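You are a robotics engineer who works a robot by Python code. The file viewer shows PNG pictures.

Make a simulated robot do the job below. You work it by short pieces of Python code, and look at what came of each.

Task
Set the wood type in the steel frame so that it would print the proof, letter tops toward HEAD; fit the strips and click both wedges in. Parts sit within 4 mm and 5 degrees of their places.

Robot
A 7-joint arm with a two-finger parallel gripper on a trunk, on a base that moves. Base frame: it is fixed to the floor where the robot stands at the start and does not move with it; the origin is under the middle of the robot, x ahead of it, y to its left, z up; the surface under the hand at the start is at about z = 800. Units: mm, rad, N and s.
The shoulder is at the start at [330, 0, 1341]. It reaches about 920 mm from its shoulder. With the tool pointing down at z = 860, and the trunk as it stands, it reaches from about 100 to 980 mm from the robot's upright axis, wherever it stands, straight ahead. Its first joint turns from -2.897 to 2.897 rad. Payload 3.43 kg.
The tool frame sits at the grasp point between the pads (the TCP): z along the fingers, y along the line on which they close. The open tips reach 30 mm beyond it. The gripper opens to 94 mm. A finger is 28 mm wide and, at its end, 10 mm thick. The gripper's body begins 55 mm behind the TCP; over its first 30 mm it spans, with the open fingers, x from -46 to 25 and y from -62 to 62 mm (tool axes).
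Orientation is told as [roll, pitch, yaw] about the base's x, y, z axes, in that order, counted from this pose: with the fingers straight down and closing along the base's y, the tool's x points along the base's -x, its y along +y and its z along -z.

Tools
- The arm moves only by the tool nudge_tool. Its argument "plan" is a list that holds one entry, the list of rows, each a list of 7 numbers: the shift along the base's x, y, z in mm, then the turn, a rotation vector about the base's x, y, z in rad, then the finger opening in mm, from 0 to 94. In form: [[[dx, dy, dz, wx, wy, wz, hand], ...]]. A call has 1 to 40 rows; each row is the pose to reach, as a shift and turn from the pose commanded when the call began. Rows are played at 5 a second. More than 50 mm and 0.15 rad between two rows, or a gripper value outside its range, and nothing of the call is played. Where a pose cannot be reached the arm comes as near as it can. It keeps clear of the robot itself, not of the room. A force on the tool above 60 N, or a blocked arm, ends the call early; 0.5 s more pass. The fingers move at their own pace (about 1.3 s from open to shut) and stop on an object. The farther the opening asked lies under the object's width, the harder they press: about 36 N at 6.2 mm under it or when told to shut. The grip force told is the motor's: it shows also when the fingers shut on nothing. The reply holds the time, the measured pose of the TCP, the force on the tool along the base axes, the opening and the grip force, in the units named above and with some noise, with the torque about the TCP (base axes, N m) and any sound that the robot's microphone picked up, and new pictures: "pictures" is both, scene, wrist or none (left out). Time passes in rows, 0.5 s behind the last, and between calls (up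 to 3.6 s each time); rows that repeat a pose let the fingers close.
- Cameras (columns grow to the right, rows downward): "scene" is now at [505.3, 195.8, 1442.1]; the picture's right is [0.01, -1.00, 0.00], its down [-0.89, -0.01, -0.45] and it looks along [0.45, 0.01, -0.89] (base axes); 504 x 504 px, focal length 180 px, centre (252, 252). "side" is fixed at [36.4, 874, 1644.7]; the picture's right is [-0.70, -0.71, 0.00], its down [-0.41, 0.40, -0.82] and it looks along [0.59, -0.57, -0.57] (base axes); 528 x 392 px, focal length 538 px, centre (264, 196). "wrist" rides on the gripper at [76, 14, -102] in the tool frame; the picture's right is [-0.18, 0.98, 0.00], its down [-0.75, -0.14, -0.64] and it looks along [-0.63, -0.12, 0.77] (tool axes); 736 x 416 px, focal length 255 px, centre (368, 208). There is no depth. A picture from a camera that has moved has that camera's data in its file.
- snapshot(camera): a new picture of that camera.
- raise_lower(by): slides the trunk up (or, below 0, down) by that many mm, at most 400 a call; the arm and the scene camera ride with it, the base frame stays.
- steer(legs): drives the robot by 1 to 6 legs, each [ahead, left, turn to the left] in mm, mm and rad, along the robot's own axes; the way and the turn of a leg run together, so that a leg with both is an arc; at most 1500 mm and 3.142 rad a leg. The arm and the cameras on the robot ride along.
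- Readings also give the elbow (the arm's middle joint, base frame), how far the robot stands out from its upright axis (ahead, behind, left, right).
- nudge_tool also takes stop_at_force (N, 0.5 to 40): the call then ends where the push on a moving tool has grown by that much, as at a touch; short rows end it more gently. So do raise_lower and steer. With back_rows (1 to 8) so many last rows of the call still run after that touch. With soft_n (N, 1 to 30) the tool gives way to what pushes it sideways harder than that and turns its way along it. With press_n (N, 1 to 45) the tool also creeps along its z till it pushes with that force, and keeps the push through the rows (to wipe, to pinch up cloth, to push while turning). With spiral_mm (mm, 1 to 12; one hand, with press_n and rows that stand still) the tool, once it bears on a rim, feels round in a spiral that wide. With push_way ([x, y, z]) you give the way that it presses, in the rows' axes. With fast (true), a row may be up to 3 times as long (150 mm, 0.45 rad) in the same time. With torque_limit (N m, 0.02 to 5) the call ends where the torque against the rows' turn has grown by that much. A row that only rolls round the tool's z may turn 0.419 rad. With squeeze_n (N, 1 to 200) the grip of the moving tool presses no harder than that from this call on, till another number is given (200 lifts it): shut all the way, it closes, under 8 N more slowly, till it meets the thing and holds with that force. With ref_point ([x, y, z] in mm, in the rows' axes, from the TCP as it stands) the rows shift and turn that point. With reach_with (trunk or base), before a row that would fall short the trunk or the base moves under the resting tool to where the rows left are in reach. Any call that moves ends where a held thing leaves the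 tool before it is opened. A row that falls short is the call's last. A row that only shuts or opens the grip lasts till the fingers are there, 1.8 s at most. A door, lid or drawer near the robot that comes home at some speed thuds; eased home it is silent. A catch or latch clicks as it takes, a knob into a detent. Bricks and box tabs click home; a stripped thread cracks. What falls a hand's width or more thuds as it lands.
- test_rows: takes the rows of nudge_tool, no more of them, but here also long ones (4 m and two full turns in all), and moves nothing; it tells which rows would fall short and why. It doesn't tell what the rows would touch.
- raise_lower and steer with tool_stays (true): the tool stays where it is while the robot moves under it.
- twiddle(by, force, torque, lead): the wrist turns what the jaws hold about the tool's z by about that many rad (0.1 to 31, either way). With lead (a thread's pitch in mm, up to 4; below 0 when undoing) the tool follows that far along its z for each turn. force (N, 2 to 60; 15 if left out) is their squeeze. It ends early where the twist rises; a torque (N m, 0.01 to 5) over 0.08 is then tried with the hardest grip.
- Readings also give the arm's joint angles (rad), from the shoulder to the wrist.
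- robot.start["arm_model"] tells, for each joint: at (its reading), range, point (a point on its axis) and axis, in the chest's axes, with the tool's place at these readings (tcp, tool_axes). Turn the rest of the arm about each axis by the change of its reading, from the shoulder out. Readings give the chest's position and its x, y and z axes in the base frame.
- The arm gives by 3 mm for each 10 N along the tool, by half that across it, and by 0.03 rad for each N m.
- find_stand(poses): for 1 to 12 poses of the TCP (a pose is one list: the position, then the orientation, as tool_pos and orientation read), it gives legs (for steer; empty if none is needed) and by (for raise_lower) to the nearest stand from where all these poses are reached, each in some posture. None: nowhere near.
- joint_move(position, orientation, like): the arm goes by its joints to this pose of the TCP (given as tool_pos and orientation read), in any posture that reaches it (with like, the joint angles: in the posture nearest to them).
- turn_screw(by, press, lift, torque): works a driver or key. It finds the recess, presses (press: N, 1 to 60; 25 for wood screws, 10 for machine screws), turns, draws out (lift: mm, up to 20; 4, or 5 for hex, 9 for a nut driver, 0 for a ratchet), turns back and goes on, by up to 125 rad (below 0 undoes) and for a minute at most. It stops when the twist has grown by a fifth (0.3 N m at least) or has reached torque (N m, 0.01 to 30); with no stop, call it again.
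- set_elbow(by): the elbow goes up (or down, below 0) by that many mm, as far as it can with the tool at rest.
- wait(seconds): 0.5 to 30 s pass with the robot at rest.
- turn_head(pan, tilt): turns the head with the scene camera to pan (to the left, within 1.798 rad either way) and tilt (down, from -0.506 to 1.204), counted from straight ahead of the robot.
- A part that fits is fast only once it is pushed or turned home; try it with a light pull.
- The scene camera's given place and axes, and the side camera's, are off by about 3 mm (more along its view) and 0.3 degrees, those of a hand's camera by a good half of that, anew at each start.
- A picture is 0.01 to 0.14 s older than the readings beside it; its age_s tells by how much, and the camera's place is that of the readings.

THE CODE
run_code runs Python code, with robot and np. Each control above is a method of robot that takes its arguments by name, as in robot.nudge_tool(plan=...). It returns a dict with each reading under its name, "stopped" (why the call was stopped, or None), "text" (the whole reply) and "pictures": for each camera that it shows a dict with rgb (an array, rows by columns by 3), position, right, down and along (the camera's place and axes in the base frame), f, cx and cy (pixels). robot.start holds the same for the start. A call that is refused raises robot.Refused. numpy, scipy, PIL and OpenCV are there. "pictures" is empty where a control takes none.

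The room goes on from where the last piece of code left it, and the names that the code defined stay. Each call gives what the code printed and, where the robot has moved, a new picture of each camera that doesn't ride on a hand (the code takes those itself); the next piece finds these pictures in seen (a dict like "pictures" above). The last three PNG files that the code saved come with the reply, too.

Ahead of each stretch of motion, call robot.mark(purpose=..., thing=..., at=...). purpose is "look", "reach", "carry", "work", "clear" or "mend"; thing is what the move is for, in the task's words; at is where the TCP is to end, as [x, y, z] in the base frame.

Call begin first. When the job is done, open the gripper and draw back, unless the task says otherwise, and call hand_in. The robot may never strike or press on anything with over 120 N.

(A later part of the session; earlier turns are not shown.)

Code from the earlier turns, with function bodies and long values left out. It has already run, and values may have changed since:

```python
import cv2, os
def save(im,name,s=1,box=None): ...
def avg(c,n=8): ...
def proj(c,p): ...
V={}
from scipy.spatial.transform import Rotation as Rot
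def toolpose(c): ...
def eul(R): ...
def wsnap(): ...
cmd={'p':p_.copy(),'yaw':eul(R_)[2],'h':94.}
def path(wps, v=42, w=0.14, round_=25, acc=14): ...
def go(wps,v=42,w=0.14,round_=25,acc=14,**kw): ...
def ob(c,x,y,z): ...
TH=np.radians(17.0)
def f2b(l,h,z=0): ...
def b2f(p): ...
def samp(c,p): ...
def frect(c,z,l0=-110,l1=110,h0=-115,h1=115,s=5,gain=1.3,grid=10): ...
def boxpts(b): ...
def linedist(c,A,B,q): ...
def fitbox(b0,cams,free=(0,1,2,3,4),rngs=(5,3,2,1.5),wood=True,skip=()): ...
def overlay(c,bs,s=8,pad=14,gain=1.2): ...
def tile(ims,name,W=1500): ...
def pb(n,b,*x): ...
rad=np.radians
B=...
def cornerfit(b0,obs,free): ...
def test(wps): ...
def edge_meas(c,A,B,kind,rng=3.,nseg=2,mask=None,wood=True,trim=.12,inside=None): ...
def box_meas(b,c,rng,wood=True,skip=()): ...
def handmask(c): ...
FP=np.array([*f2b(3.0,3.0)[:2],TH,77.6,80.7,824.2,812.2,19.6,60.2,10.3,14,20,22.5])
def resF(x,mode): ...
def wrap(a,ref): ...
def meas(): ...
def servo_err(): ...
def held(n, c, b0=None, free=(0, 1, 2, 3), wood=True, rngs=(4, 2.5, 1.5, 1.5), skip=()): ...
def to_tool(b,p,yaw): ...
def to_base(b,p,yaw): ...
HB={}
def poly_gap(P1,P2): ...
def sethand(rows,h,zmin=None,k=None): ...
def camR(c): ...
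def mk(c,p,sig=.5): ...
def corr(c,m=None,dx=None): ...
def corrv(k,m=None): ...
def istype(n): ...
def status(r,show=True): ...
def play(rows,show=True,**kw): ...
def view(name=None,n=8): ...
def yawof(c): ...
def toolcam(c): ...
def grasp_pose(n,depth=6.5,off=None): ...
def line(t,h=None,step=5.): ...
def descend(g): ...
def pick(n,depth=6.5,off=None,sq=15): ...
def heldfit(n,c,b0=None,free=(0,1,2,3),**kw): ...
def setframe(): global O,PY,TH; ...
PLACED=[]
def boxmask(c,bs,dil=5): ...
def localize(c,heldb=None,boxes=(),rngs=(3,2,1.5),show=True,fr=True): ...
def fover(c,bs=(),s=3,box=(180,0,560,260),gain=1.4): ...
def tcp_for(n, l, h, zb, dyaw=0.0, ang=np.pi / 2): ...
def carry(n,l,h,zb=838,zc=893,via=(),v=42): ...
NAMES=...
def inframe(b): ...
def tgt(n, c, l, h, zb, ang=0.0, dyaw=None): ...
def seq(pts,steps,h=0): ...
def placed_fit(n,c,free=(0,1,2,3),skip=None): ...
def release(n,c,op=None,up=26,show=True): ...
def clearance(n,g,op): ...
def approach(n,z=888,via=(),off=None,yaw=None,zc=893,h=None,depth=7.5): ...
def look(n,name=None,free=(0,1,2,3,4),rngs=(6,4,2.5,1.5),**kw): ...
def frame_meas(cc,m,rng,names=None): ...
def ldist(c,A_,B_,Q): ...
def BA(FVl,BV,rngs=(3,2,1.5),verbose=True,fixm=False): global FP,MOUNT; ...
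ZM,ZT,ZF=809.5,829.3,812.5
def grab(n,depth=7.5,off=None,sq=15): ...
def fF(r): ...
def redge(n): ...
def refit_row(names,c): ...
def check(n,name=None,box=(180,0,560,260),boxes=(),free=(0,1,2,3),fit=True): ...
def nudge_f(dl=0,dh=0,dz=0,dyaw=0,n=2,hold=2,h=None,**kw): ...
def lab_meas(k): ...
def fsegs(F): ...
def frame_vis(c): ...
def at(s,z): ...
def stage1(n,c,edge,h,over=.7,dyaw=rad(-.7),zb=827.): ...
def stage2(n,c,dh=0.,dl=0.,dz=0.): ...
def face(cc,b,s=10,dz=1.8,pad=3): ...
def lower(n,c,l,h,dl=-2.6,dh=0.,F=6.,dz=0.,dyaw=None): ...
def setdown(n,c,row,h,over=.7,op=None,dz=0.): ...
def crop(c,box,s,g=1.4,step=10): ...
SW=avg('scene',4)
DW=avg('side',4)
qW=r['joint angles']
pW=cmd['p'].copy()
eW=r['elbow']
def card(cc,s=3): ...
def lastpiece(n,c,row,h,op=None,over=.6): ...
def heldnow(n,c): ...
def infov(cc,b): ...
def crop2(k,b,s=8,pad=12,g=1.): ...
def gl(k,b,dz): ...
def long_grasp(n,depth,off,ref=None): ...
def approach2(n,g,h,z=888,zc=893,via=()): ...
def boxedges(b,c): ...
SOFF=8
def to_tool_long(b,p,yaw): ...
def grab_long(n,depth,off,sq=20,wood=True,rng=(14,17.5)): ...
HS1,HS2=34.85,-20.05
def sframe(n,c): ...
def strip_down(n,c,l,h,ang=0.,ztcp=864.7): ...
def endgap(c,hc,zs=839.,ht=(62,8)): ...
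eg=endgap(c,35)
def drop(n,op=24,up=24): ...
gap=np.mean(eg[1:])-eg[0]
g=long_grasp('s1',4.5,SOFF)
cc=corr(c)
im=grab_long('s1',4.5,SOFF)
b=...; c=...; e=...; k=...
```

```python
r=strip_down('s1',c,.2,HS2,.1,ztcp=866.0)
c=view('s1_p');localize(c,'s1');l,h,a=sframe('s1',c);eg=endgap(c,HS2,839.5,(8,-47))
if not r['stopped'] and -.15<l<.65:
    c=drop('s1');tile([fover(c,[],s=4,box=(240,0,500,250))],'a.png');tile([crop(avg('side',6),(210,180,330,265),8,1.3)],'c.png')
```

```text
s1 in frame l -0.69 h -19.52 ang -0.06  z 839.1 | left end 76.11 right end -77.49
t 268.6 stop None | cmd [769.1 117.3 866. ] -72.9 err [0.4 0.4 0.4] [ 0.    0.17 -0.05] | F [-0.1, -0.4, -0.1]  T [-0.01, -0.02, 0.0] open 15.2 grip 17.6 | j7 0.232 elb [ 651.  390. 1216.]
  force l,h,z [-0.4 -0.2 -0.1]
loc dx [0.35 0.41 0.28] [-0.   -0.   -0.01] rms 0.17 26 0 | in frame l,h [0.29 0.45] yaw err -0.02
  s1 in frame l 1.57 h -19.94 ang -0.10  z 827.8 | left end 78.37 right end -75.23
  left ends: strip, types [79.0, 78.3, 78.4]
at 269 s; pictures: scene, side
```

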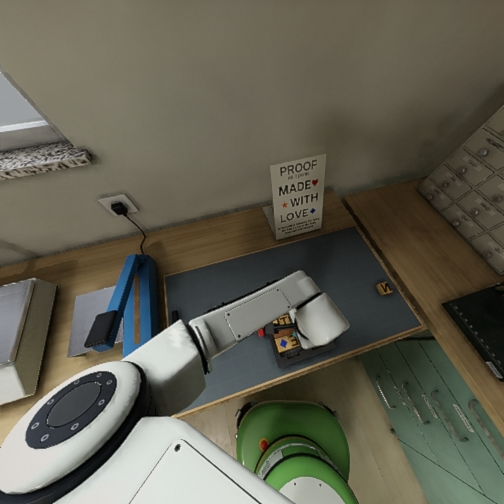

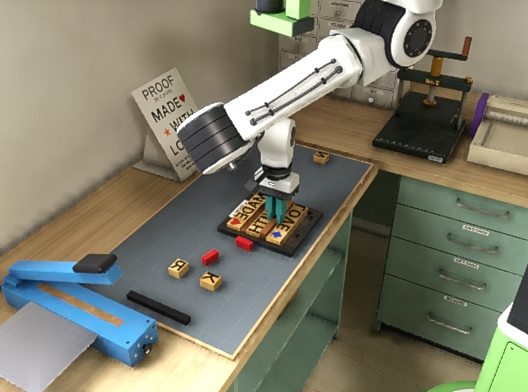

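```python
r=nudge_f(-.75,0,0,n=1,hold=1)
c=view('s1_p2');localize(c,'s1');l,h,a=sframe('s1',c);eg=endgap(c,HS2,839.5,(8,-47))
if not r['stopped'] and -.2<l<.65:
    c=drop('s1');tile([fover(c,[],s=4,box=(240,0,500,250))],'a.png');tile([crop(avg('side',6),(210,180,330,265),8,1.3)],'c.png')
```

```text
t 269.1 stop None | cmd [769.3 116.6 866. ] -72.9 err [-0.4  0.8  0. ] [ 0.    0.17 -0.05] | F [0.8, 0.2, -0.7]  T [0.0, 0.02, 0.0] open 15.2 grip 17.6 | j7 0.23 elb [ 651.  388. 1213.]
  force l,h,z [-0.   0.8 -0.7]
loc dx [ 0.19  0.17 -0.08] [-0.   -0.   -0.01] rms 0.16 26 0 | in frame l,h [0.11 0.23] yaw err -0.02
  s1 in frame l 0.64 h -20.16 ang -0.11  z 827.4 | left end 77.44 right end -76.16
  left ends: strip, types [78.1, 78.2, 78.3]
t 271.1 stop None | cmd [769.3 116.6 890. ] -72.9 err [-1.1 -0.1  0.3] [ 0.    0.17 -0.05] | F [0.3, 0.4, -0.6]  T [0.01, -0.02, -0.02] open 24.2 grip 0.1 | j7 0.218 elb [ 650.  391. 1230.]
loc dx [-0.04  0.61  0.83] [-0.   -0.01  0.01] rms 0.17 27 0 | in frame l,h [0.59 0.14] yaw err -0.04
at 271 s; pictures: scene, side, a.png, c.png
```

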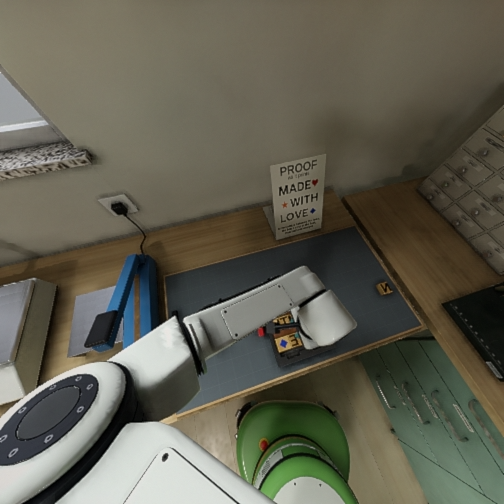

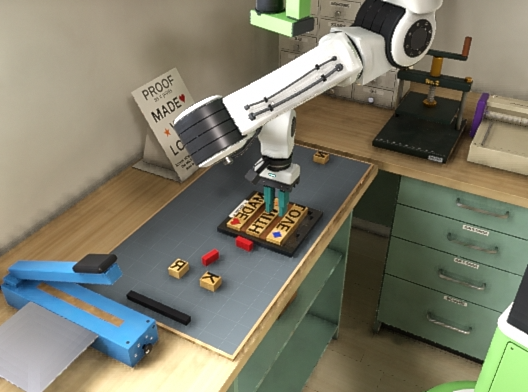

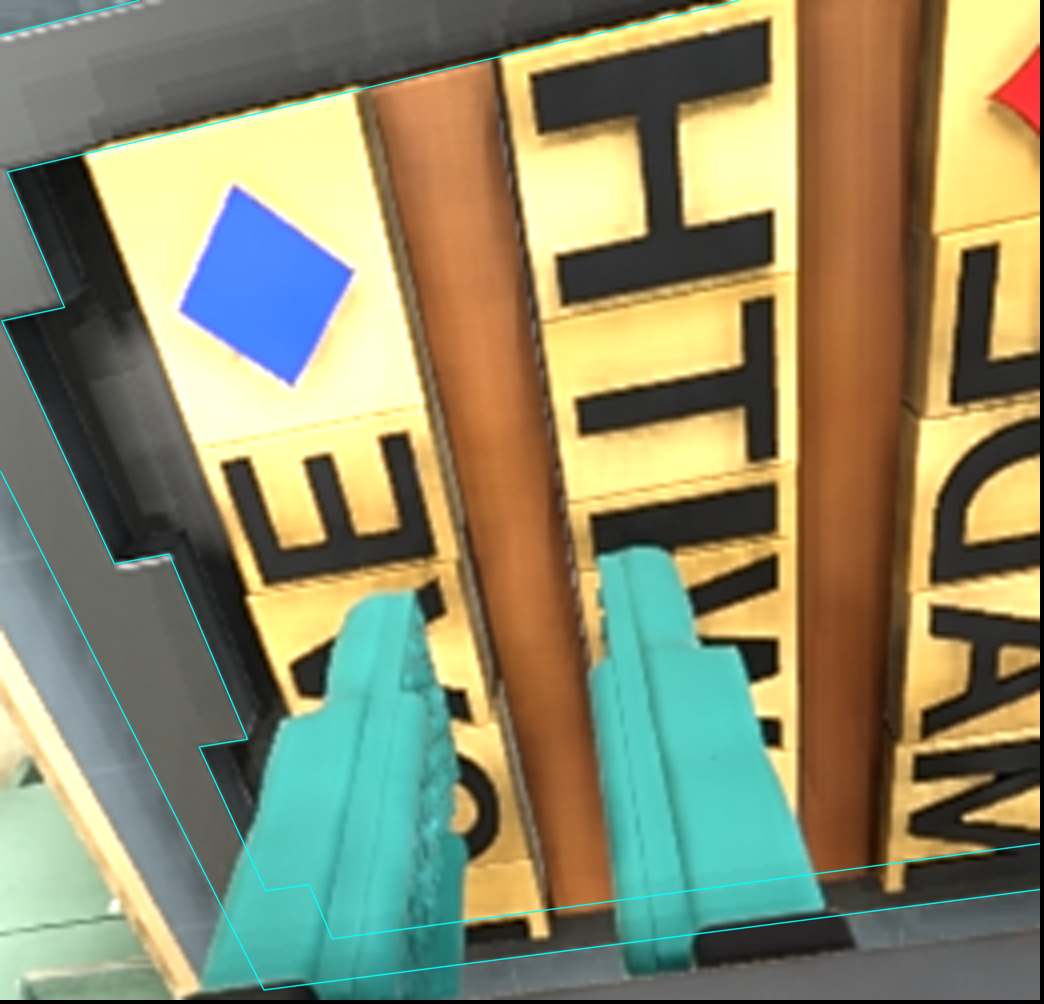

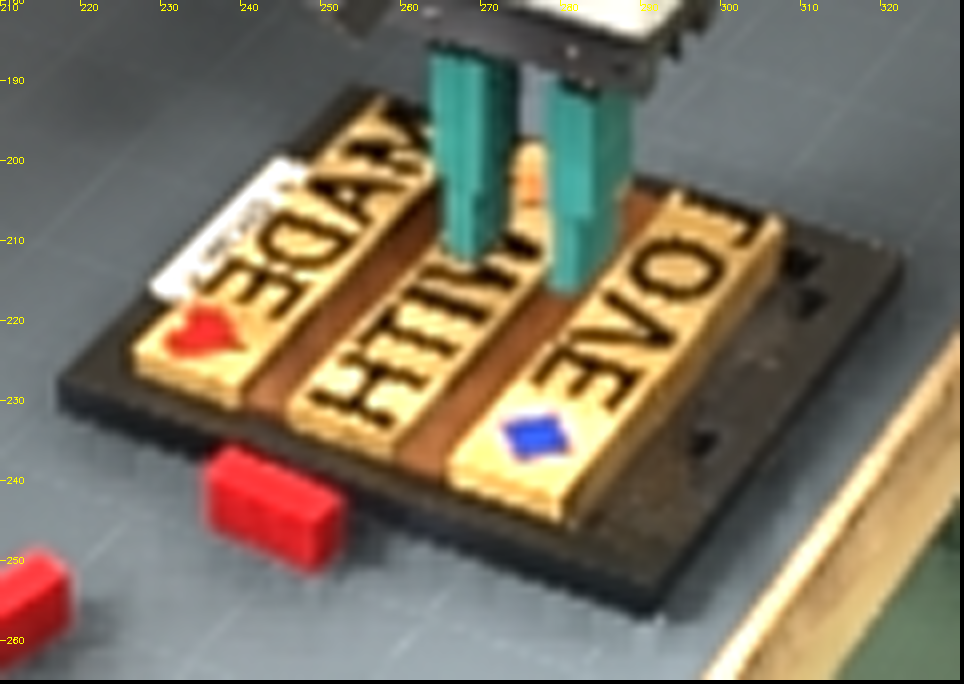

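```python
B['s1']=np.array([*f2b(.5,-20.1)[:2],TH+np.pi/2,16,153.6,ZF,ZF+13]);PLACED.append('s1')
print(qW,pW,eW)
AM=robot.start['arm_model']
def fk(q,chest=np.array([551.,53.5,1341.5])):
    T=np.eye(4);pts=[];axs=[]
    for i in range(7):
        a=np.array(AM['axis'][i]);a/=np.linalg.norm(a);p=np.array(AM['point'][i])
        pts.append(T[:3,:3]@p+T[:3,3]+chest);axs.append(T[:3,:3]@a)
        M=np.eye(4);M[:3,:3]=Rot.from_rotvec(a*(q[i]-AM['at'][i])).as_matrix();M[:3,3]=p-M[:3,:3]@p;T=T@M
    return np.array(pts),np.array(axs),T[:3,:3]@np.array(AM['tcp'])+T[:3,3]+chest,T[:3,:3]@np.array(AM['tool_axes']).T
pts,axs,tcp,Rt=fk(qW);print(pts.round(),axs.round(2),tcp.round())
def mark(a,c,box,s,P_,col):
    for p in P_:
        q=(proj(c,p)-box[:2])*s;cv2.drawMarker(a,(int(q[0]),int(q[1])),col,0,9,1)
ims=[]
for c,box,s in [(SW,(70,215,210,430),4),(DW,(30,120,290,300),4)]:
    a=crop(c,box,s,1.);box=np.array(box)
    mark(a,c,box,s,[pts[5]+axs[5]*t for t in range(-150,151,25)],(255,0,0));mark(a,c,box,s,[pts[5]-axs[4]*t for t in range(0,251,50)],(0,160,0));mark(a,c,box,s,[pts[5]+[0,0,t] for t in range(-200,76,25)],(0,0,255))
    ims.append(a)
tile(ims,'a.png',1700)
```

```text
[-1.511, 0.979, 1.319, 1.08, -0.939, -1.494, -0.553] [911.15600829 483.24820531 888.        ] [604.7, 360.8, 1140.8]
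[[ 551.   54. 1442.]
 [ 551.   53. 1342.]
 [ 556.  146. 1280.]
 [ 606.  364. 1143.]
 [ 683.  439. 1112.]
 [ 911.  484. 1094.]
 [ 911.  484. 1024.]] [[ 0.    0.   -1.  ]
 [ 1.   -0.06  0.  ]
 [ 0.05  0.83 -0.56]
 [ 0.22 -0.55 -0.8 ]
 [ 0.88  0.46 -0.08]
 [ 0.46 -0.89  0.  ]
 [-0.   -0.   -1.  ]] [910. 484. 889.]
at 271 s; pictures: a.png
```

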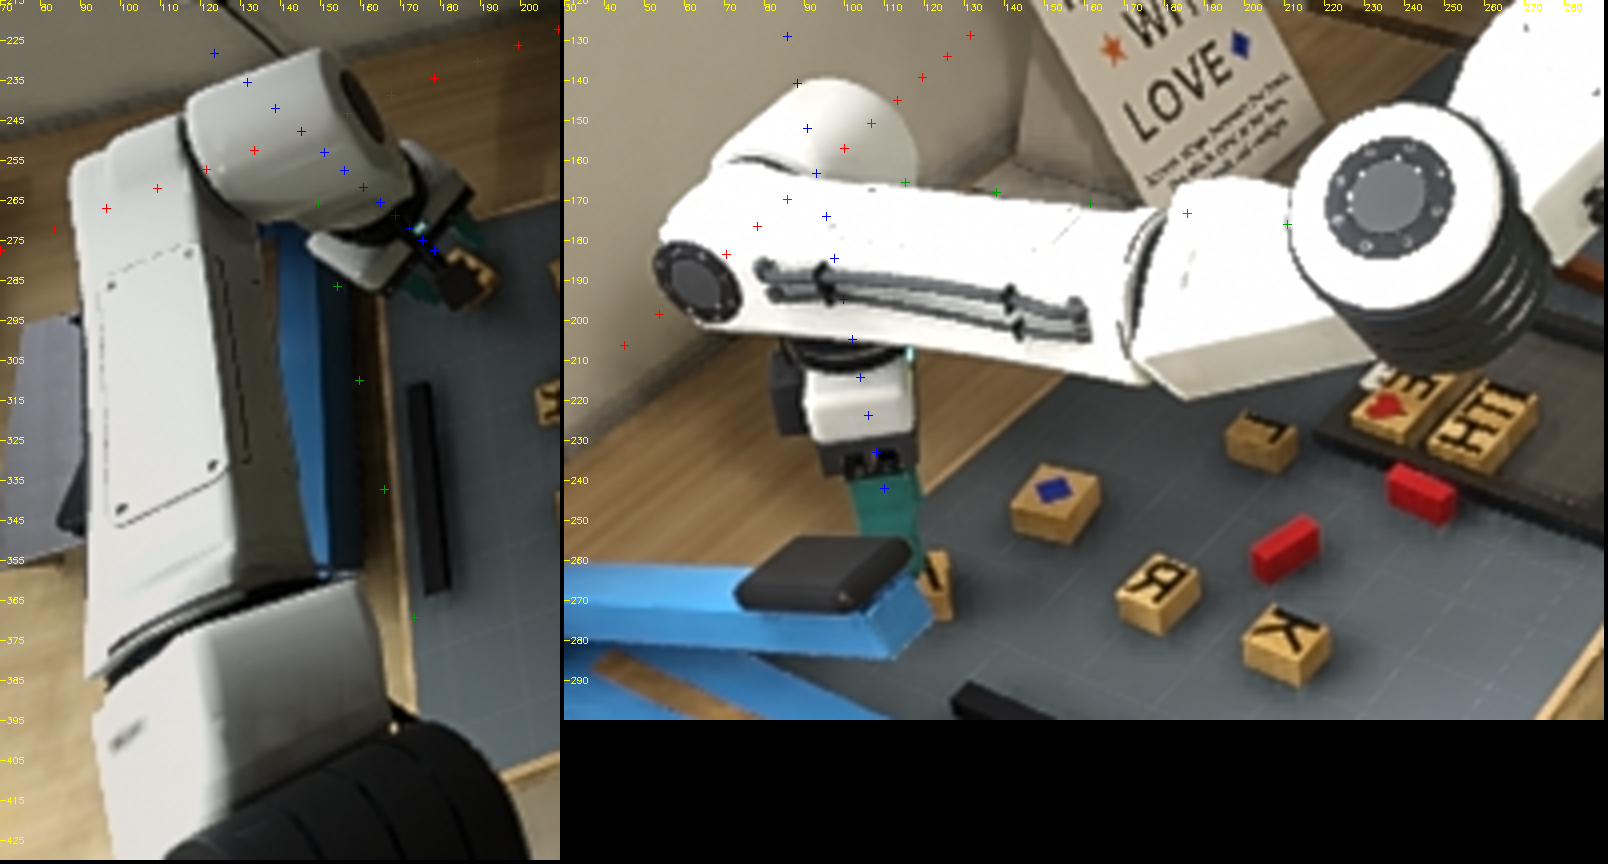

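```python
BOFF=28
g=long_grasp('s3',4.5,BOFF,ref=0);print(g,np.degrees(g[3]))
print(test([(g[0],g[1],895,g[3],28),(*g,28)]))
r=approach2('s3',g,28,z=895,zc=898)
c=view('s3_a');cc=corr(c);b,e,k=fitbox(B['s3'],[cc],free=(0,1,2,3),rngs=(5,3,1.5),wood=False);pb('s3',b,e,k)
pts,axs,tcp,Rt=fk(r['joint angles']);print(pts.round(),axs[4:6].round(2))
for nm,hp in [('handle corner',[726,559,1013]),('handle front mid',[718,585,1013]),('arm end corner',[703,556,985]),('handle back',[795,581,991])]:
    v=np.array(hp)-(pts[5]-[0,0,47]);lat=-v@axs[5]*np.sign(-axs[5][1]);rad_=np.linalg.norm(v-(v@axs[5])*axs[5]);print(nm,'lateral',round(lat),'radial',round(rad_))
tile([overlay(cc,[b],4,30,1.8)],'a.png');save(np.clip(c['rgb']*1.2,0,255),'b.png',1.6)
```

```text
[722.56669761 477.17350353 848.           0.30194196] 17.300000000000004
every row is in reach
t 274.4 stop None | cmd [722.6 477.2 895. ] 17.3 err [ 0.3  1.4 -0.2] [0.11 0.23 0.  ] | F [0.8, 0.7, -0.2]  T [0.0, 0.02, -0.01] open 28.2 grip 0.1 | j7 0.049 elb [ 449.  406. 1268.]
s3 [749.7 486.3] 16.8 [ 15.5 153.6 809.5 822.5] 0.34 13
[[ 551.   54. 1442.]
 [ 551.   53. 1342.]
 [ 511.  156. 1325.]
 [ 449.  405. 1268.]
 [ 519.  470. 1211.]
 [ 723.  477. 1098.]
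 [ 722.  477. 1028.]] [[ 0.81  0.3  -0.5 ]
 [ 0.35 -0.94 -0.  ]]
handle corner lateral 76 radial 50
handle front mid lateral 103 radial 51
arm end corner lateral 81 radial 67
handle back lateral 72 radial 120
at 274 s; pictures: scene, side, a.png, b.png
```

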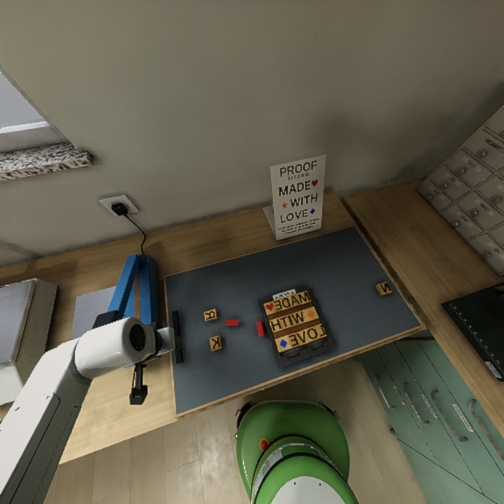

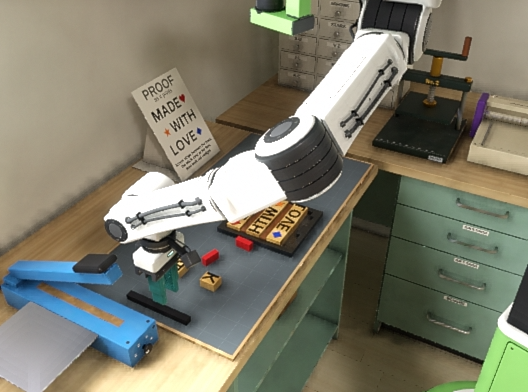

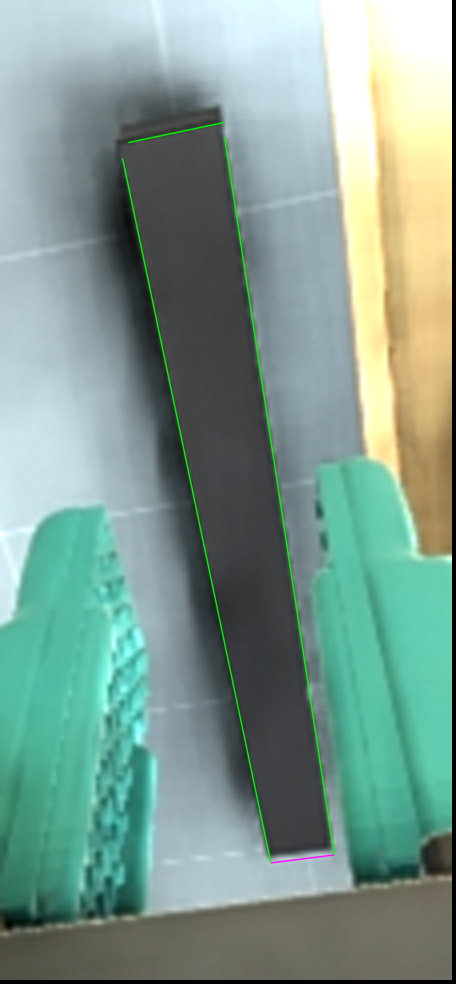

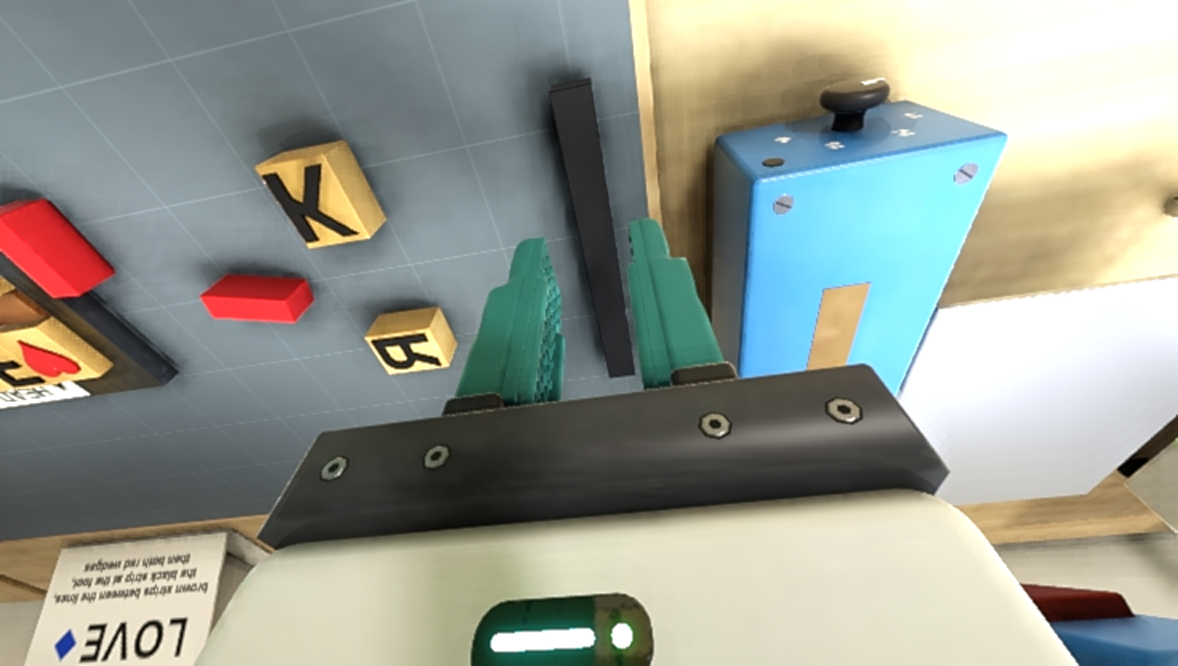

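```python
print(FP, HB.keys(), NAMES)
c=view('s3_b')
save(c['rgb'],'a.png') if False else None
from PIL import Image
Image.fromarray(np.clip(c['rgb'],0,255).astype(np.uint8)).resize((1472,832),Image.BICUBIC).save('a.png')
sd=avg('side',6)
Image.fromarray(np.clip(sd['rgb'],0,255).astype(np.uint8)).resize((1584,1176),Image.BICUBIC).save('b.png')
```

```text
[791.26418331 114.16246934   0.2957561   77.62570621  80.85132918 822.5814087  811.25773971  19.95318891  60.04840856  10.25245844  14.14778358  20.21244791
  21.84656061] dict_keys(['M', 'heart', 'E1', 'D', 'A', 'H', 'T', 'I', 'W', 'star', 'dia', 'E2', 'V', 'O', 'L', 's2', 's1']) {'heart': 'type heart', 'dia': 'type diamond', 'star': 'type star', 'E1': 'type E', 'E2': 'type E', 's1': 'brown strip', 's2': 'brown strip', 's3': 'black strip', 'w1': 'red wedge', 'w2': 'red wedge'}
at 274 s; pictures: a.png, b.png
```

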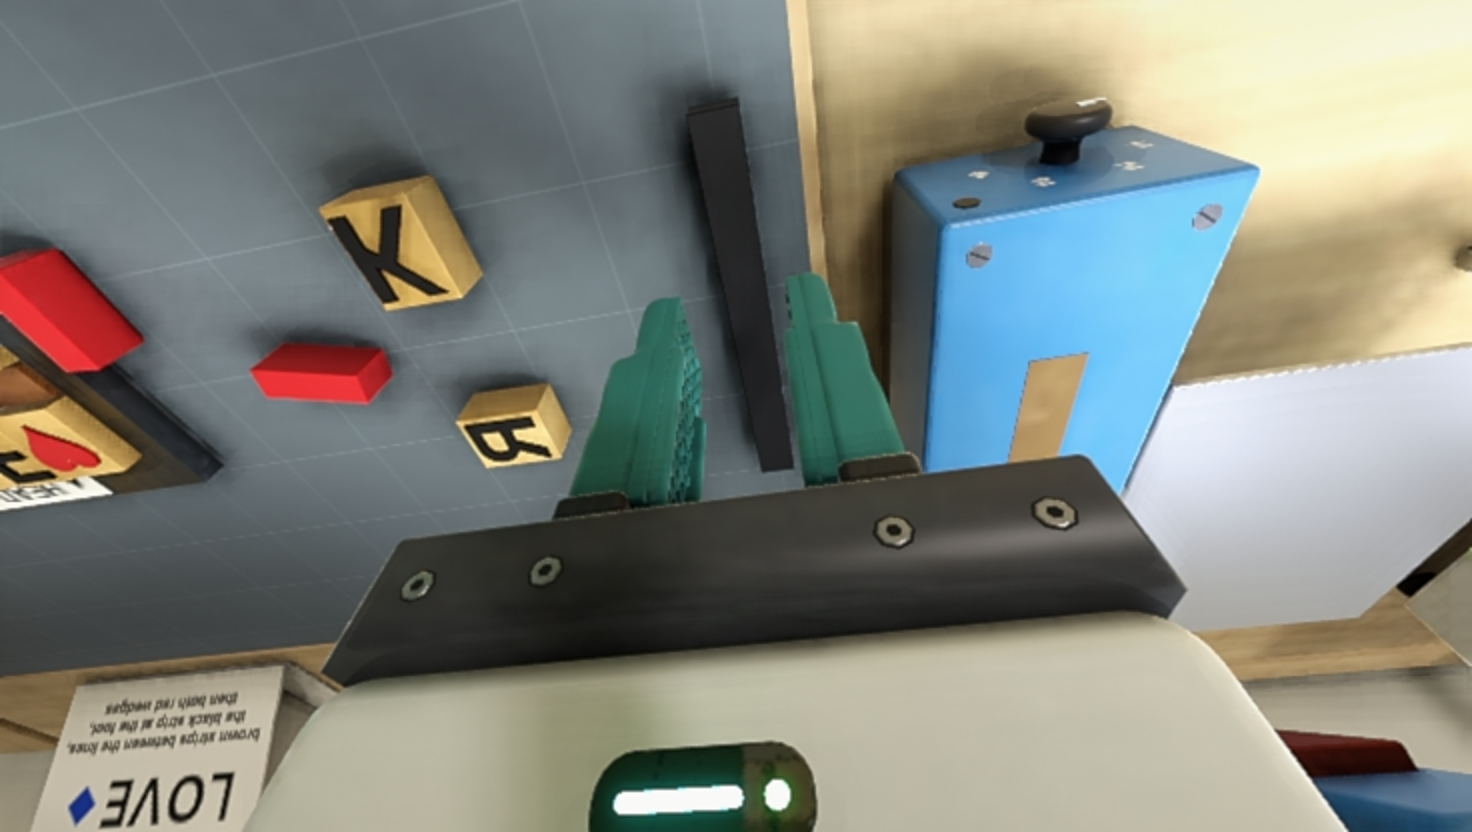

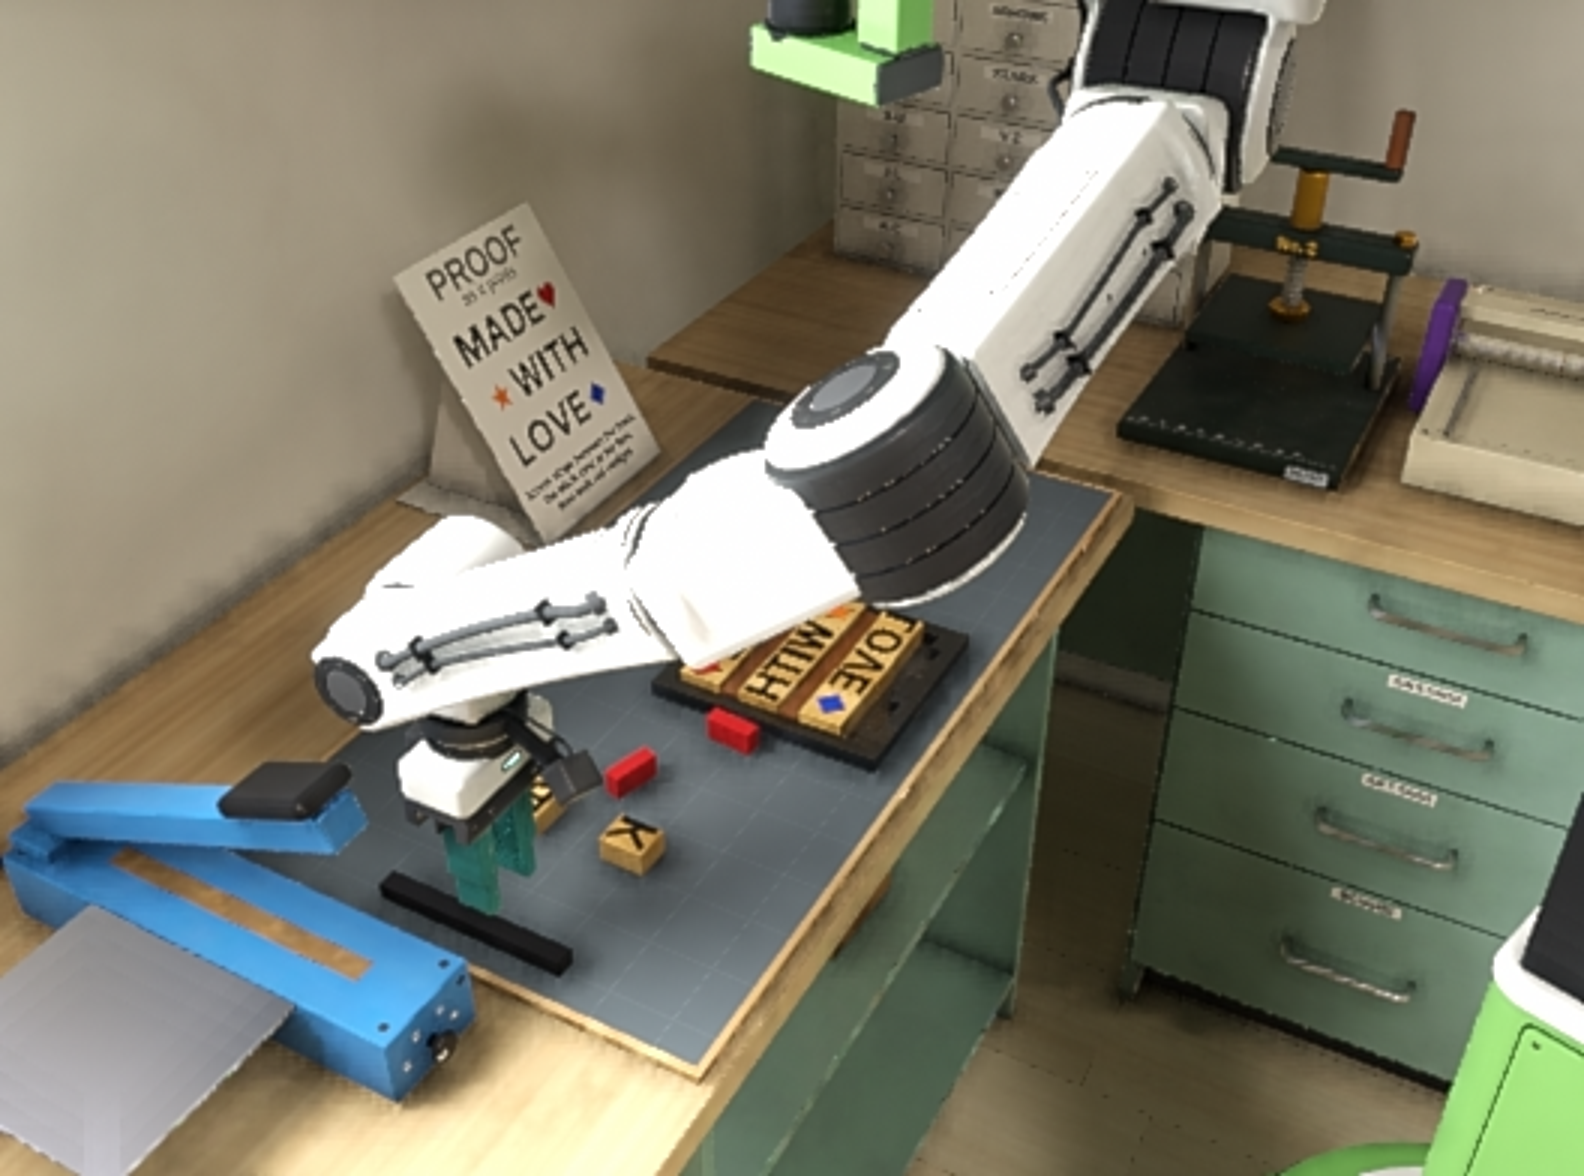

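```python
sc=avg('scene',6)
print({k:sc[k] for k in ['position','right','down','along']})
im=np.clip(sc['rgb'],0,255).astype(np.uint8)
Image.fromarray(im).resize((1008,1008),Image.BICUBIC).save('a.png')
r=robot.snapshot(camera='side');print(r['text'][:1500])
print(r.keys())
b,e,k=fitbox(B['s3'],[corr(c)],free=(0,1,2),rngs=(4,2.5,1.5),wood=False);pb('s3',b,e,k)
b2,e,k=fitbox(B['s3'],[corr(c)],free=(0,1,2,3,4),rngs=(4,2.5,1.5),wood=False);pb('s3',b2,e,k)
Image.fromarray(fover(c,[b],s=5,box=(300,20,460,260),gain=2.2)).save('b.png')
```

```text
{'position': array([ 726.2,  249.2, 1444.6]), 'right': array([ 0.0093, -1.    ,  0.0001]), 'down': array([-0.8913, -0.0084, -0.4533]), 'along': array([ 0.4533,  0.0041, -0.8914])}
taken
dict_keys(['stopped', 'text', 'taken', 'pictures'])
s3 [749.7 486.1] 16.6 [ 16.  153.6 809.5 822.5] 0.41 13
s3 [748.8 486.1] 16.8 [ 15.5 151.6 809.5 822.5] 0.08 13
at 274 s; pictures: a.png, b.png
```

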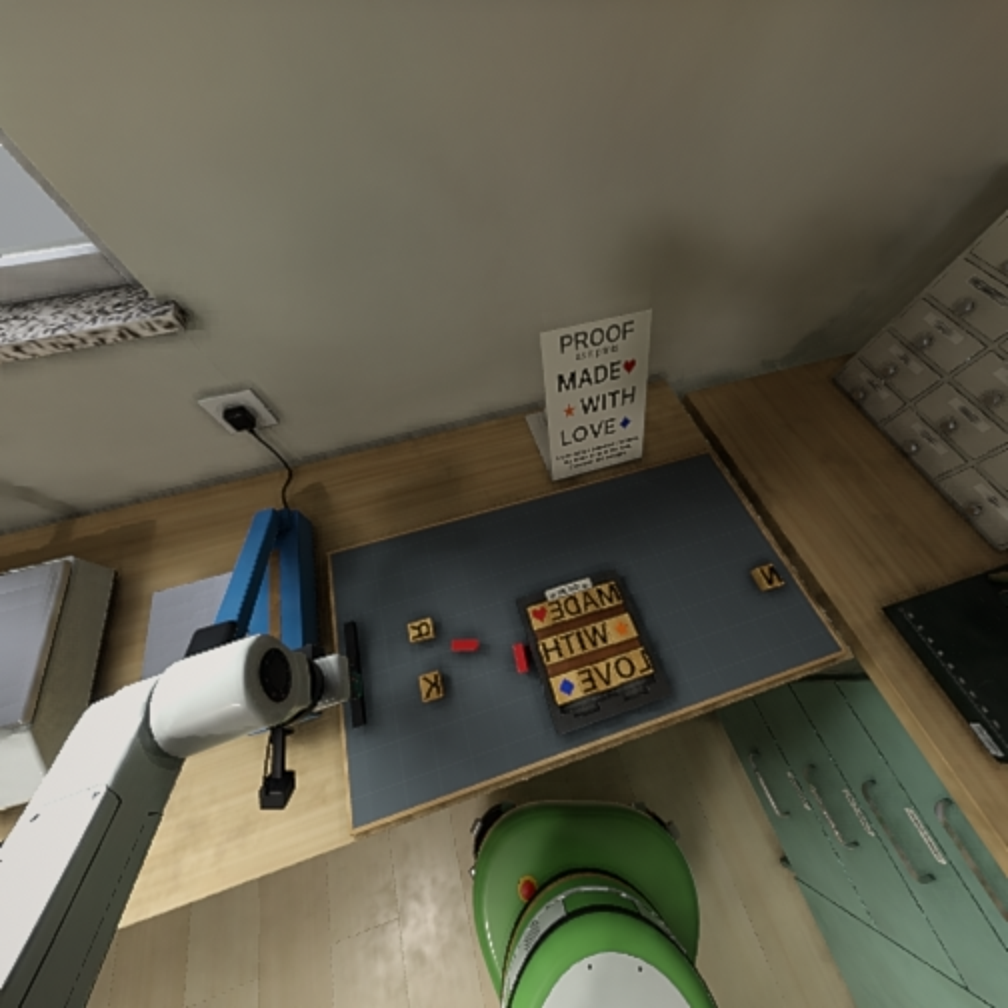

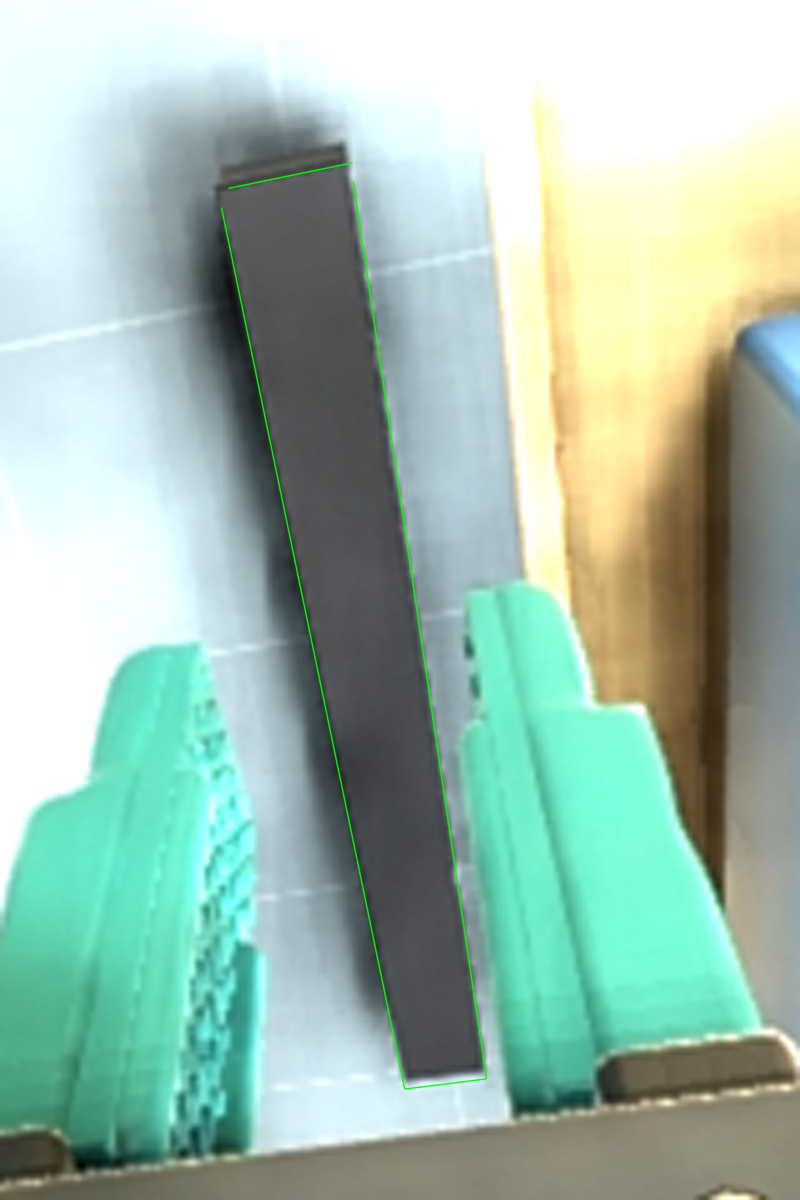

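```python
B['s3']=np.array([749.2,486.0,rad(16.8),16,153.6,809.5,822.5])
BOFF=34
g=long_grasp('s3',4.5,BOFF);print(g)
robot.mark(purpose="reach",thing="black strip",at=[float(x) for x in g[:3]])
ov=grab_long('s3',4.5,BOFF,sq=20,wood=False)
sd=avg('side',6)
ims=[cv2.resize(np.clip(sd['rgb'][180:380,0:240],0,255).astype(np.uint8),None,fx=4,fy=4,interpolation=cv2.INTER_CUBIC)]
Image.fromarray(ims[0]).save('b.png')
if ov is not None: Image.fromarray(ov).save('a.png')
```

```text
[716.65113708 476.1729189  848.           0.29321531]
t 277.0 stop None | cmd [716.7 476.2 848. ] 16.8 err [-0.6 -0.3 -0.1] [ 0.29  0.29 -0.07] | F [1.0, -0.6, 0.4]  T [0.01, 0.0, -0.01] open 28.2 grip 0.1 | j7 0.084 elb [ 455.  399. 1238.]
t 278.3 stop None | cmd [716.7 476.2 848. ] 16.8 err [ 0.2  1.9 -0.6] [0.17 0.23 0.1 ] | F [-0.4, -0.5, 1.0] [-0.13, 0.2, -0.04] T [0.04, -0.08, -0.02] open 15.2 grip 20.1 | j7 0.087 elb [ 457.  401. 1240.]
held [33.  -0.5] -0.6 [ 16.  153.6 -38.5 -25.5] 0.33 8
at 278 s; pictures: scene, side, b.png, a.png
```

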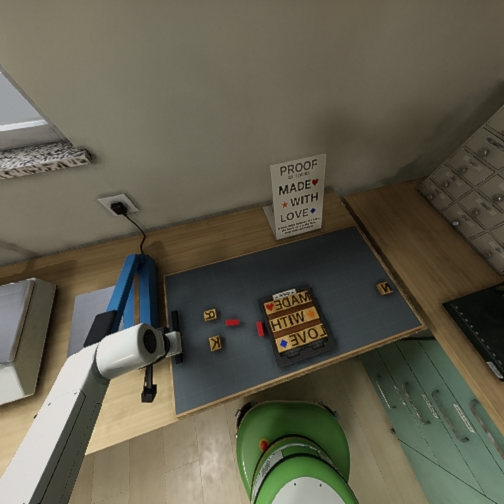

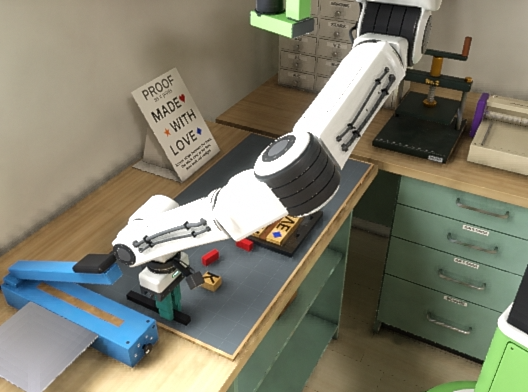

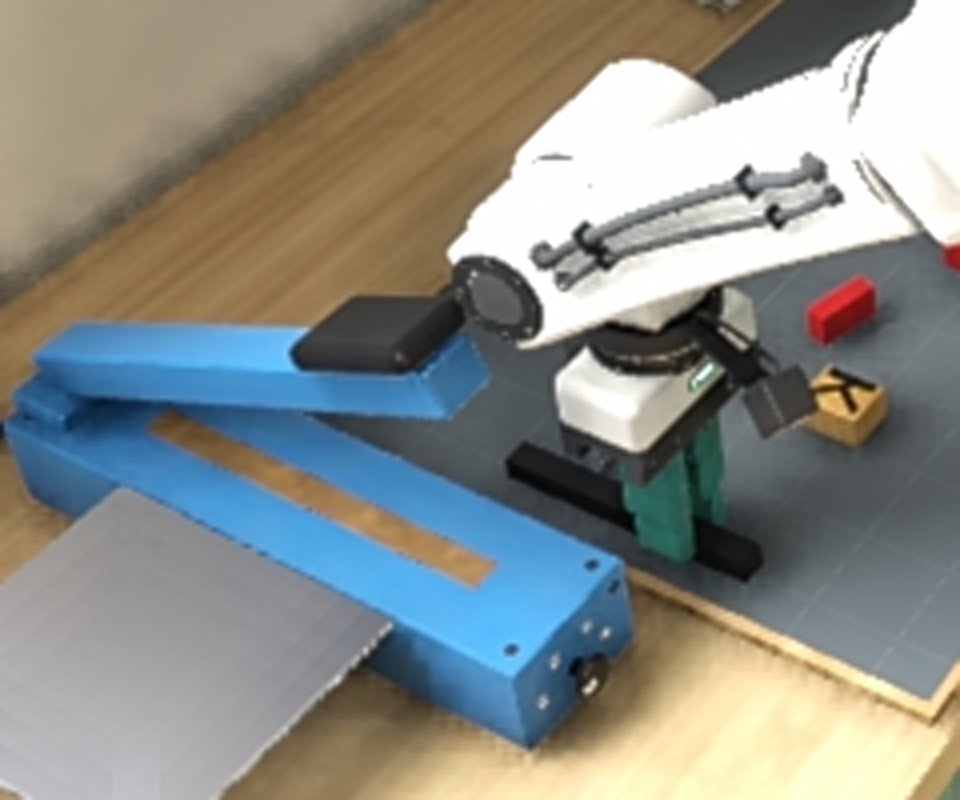

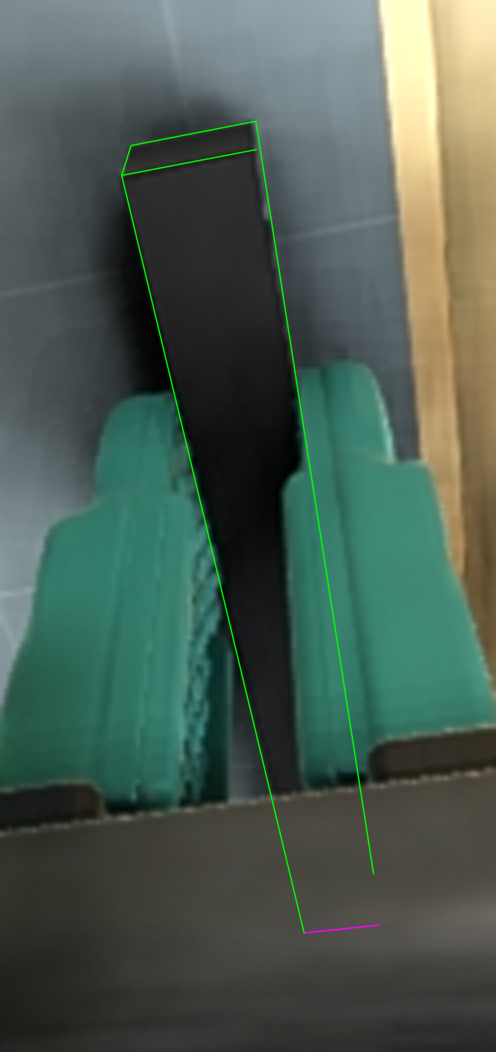

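```python
for k in ['s1','s2','s3']: print(k,np.round(HB[k],2),np.degrees(HB[k][2]))
r=carry('s3',0.3,-77.0,zb=838.5,zc=889,v=36)
c=view('s3_h');d=toolcam(c)
b,e,k=fitbox(HB['s3'],[d],free=(0,1,2),rngs=(3,2,1.5),wood=False);pb('held',b,e,k)
localize(c,'s3');sframe('s3',c)
Image.fromarray(fover(c,[heldnow('s3',c)],s=3,box=(180,0,620,300),gain=1.6)).save('a.png')
Image.fromarray(overlay(d,[b],4,30)).save('b.png')
```

```text
s1 [  8.18  -0.14  -0.    16.   153.6  -38.5  -25.5 ] -0.24934870617968127
s2 [  7.48  -0.07  -0.    16.   153.6  -38.5  -25.5 ] -0.08306881594234963
s3 [ 33.02  -0.47  -0.01  16.   153.6  -38.5  -25.5 ] -0.5656875502266032
t 281.6 stop None | cmd [708.3 123.7 877. ] -73.1 err [-0.3 -0.6  0. ] [0.   0.06 0.06] | F [-0.2, -1.3, -0.1]  T [0.0, 0.04, 0.02] open 15.2 grip 20.6 | j7 0.22 elb [ 588.  405. 1218.]
held [32.8 -1.6] -1.4 [ 16.  153.6 -38.5 -25.5] 0.19 7
loc dx [-0.06  0.1   0.28] [-0.01 -0.01  0.  ] rms 0.22 15 0 | in frame l,h [ 0.11 -0.03] yaw err 0.08
  s3 in frame l 0.41 h -76.98 ang -0.48  z 838.8 | left end 77.21 right end -76.39
at 282 s; pictures: scene, side, a.png, b.png
```

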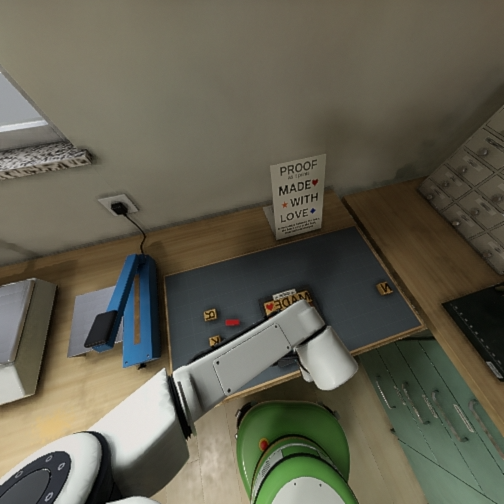

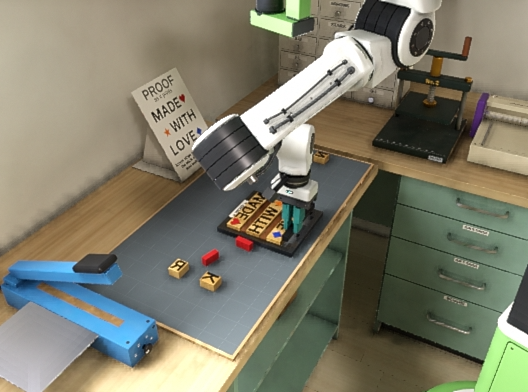

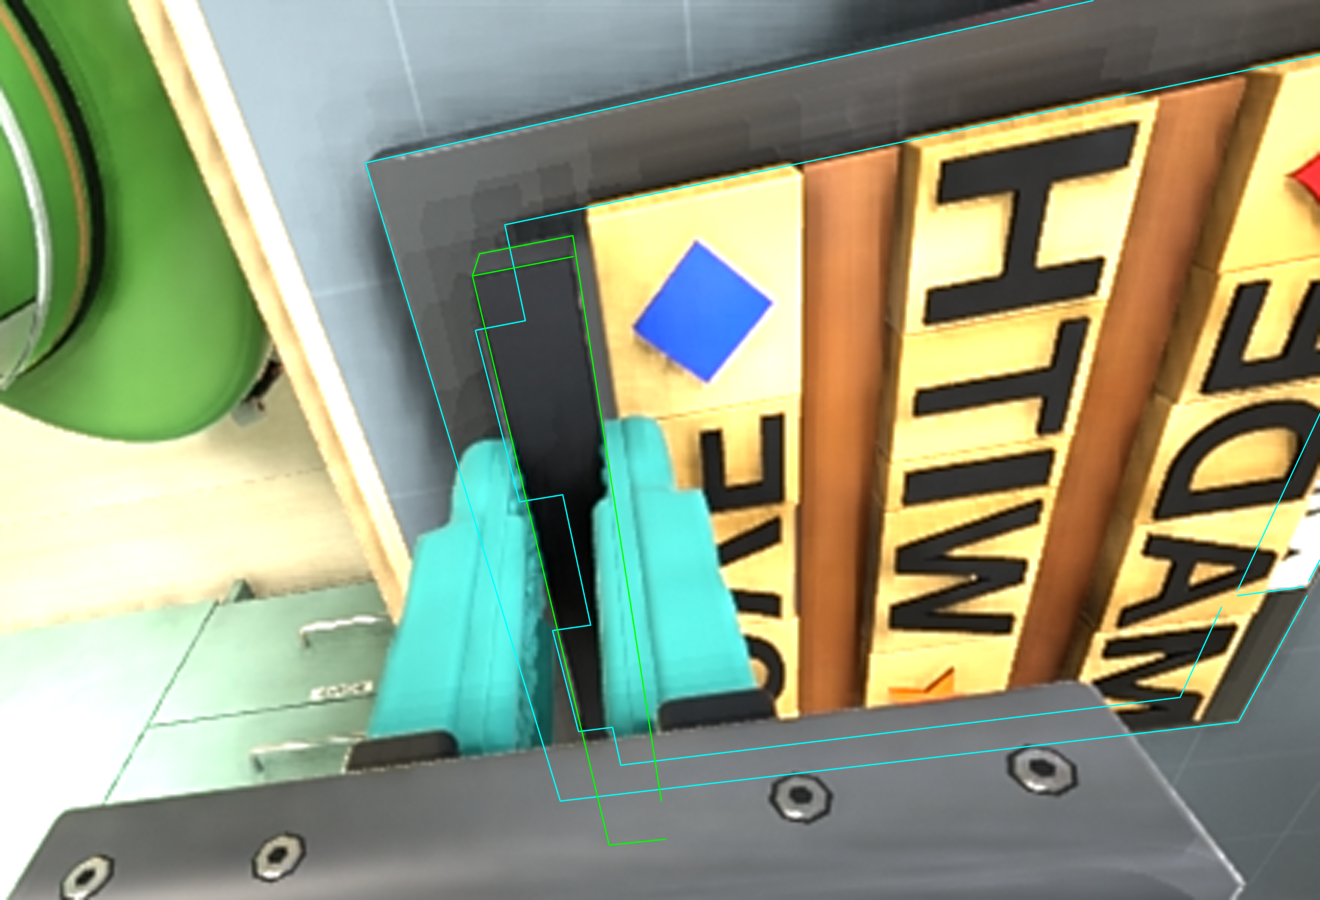

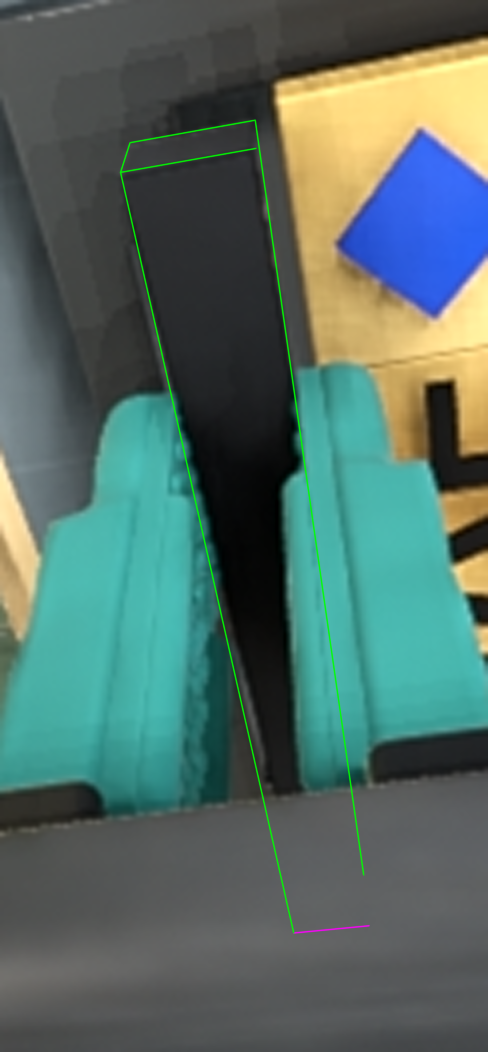

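```python
def enh(c,box,s=8,lo=10,hi=110):
    x0,y0,x1,y1=box
    a=np.clip((c['rgb'][y0:y1,x0:x1].astype(float)-lo)/(hi-lo)*255,0,255).astype(np.uint8)
    return cv2.resize(a,None,fx=s,fy=s,interpolation=cv2.INTER_CUBIC)
c=view('s3_h',n=24);localize(c,'s3')
bx=(320,60,400,160)
tile([enh(V['s3_g'],bx,hi=80),enh(c,bx,hi=80)],'a.png')
sd=avg('side',12)
Image.fromarray(enh(sd,(230,185,330,265),s=10,lo=0,hi=150)).save('b.png')
```

```text
loc dx [-0.06  0.1   0.28] [-0.01 -0.01  0.  ] rms 0.22 15 0 | in frame l,h [ 0.11 -0.03] yaw err 0.08
at 282 s; pictures: a.png, b.png
```

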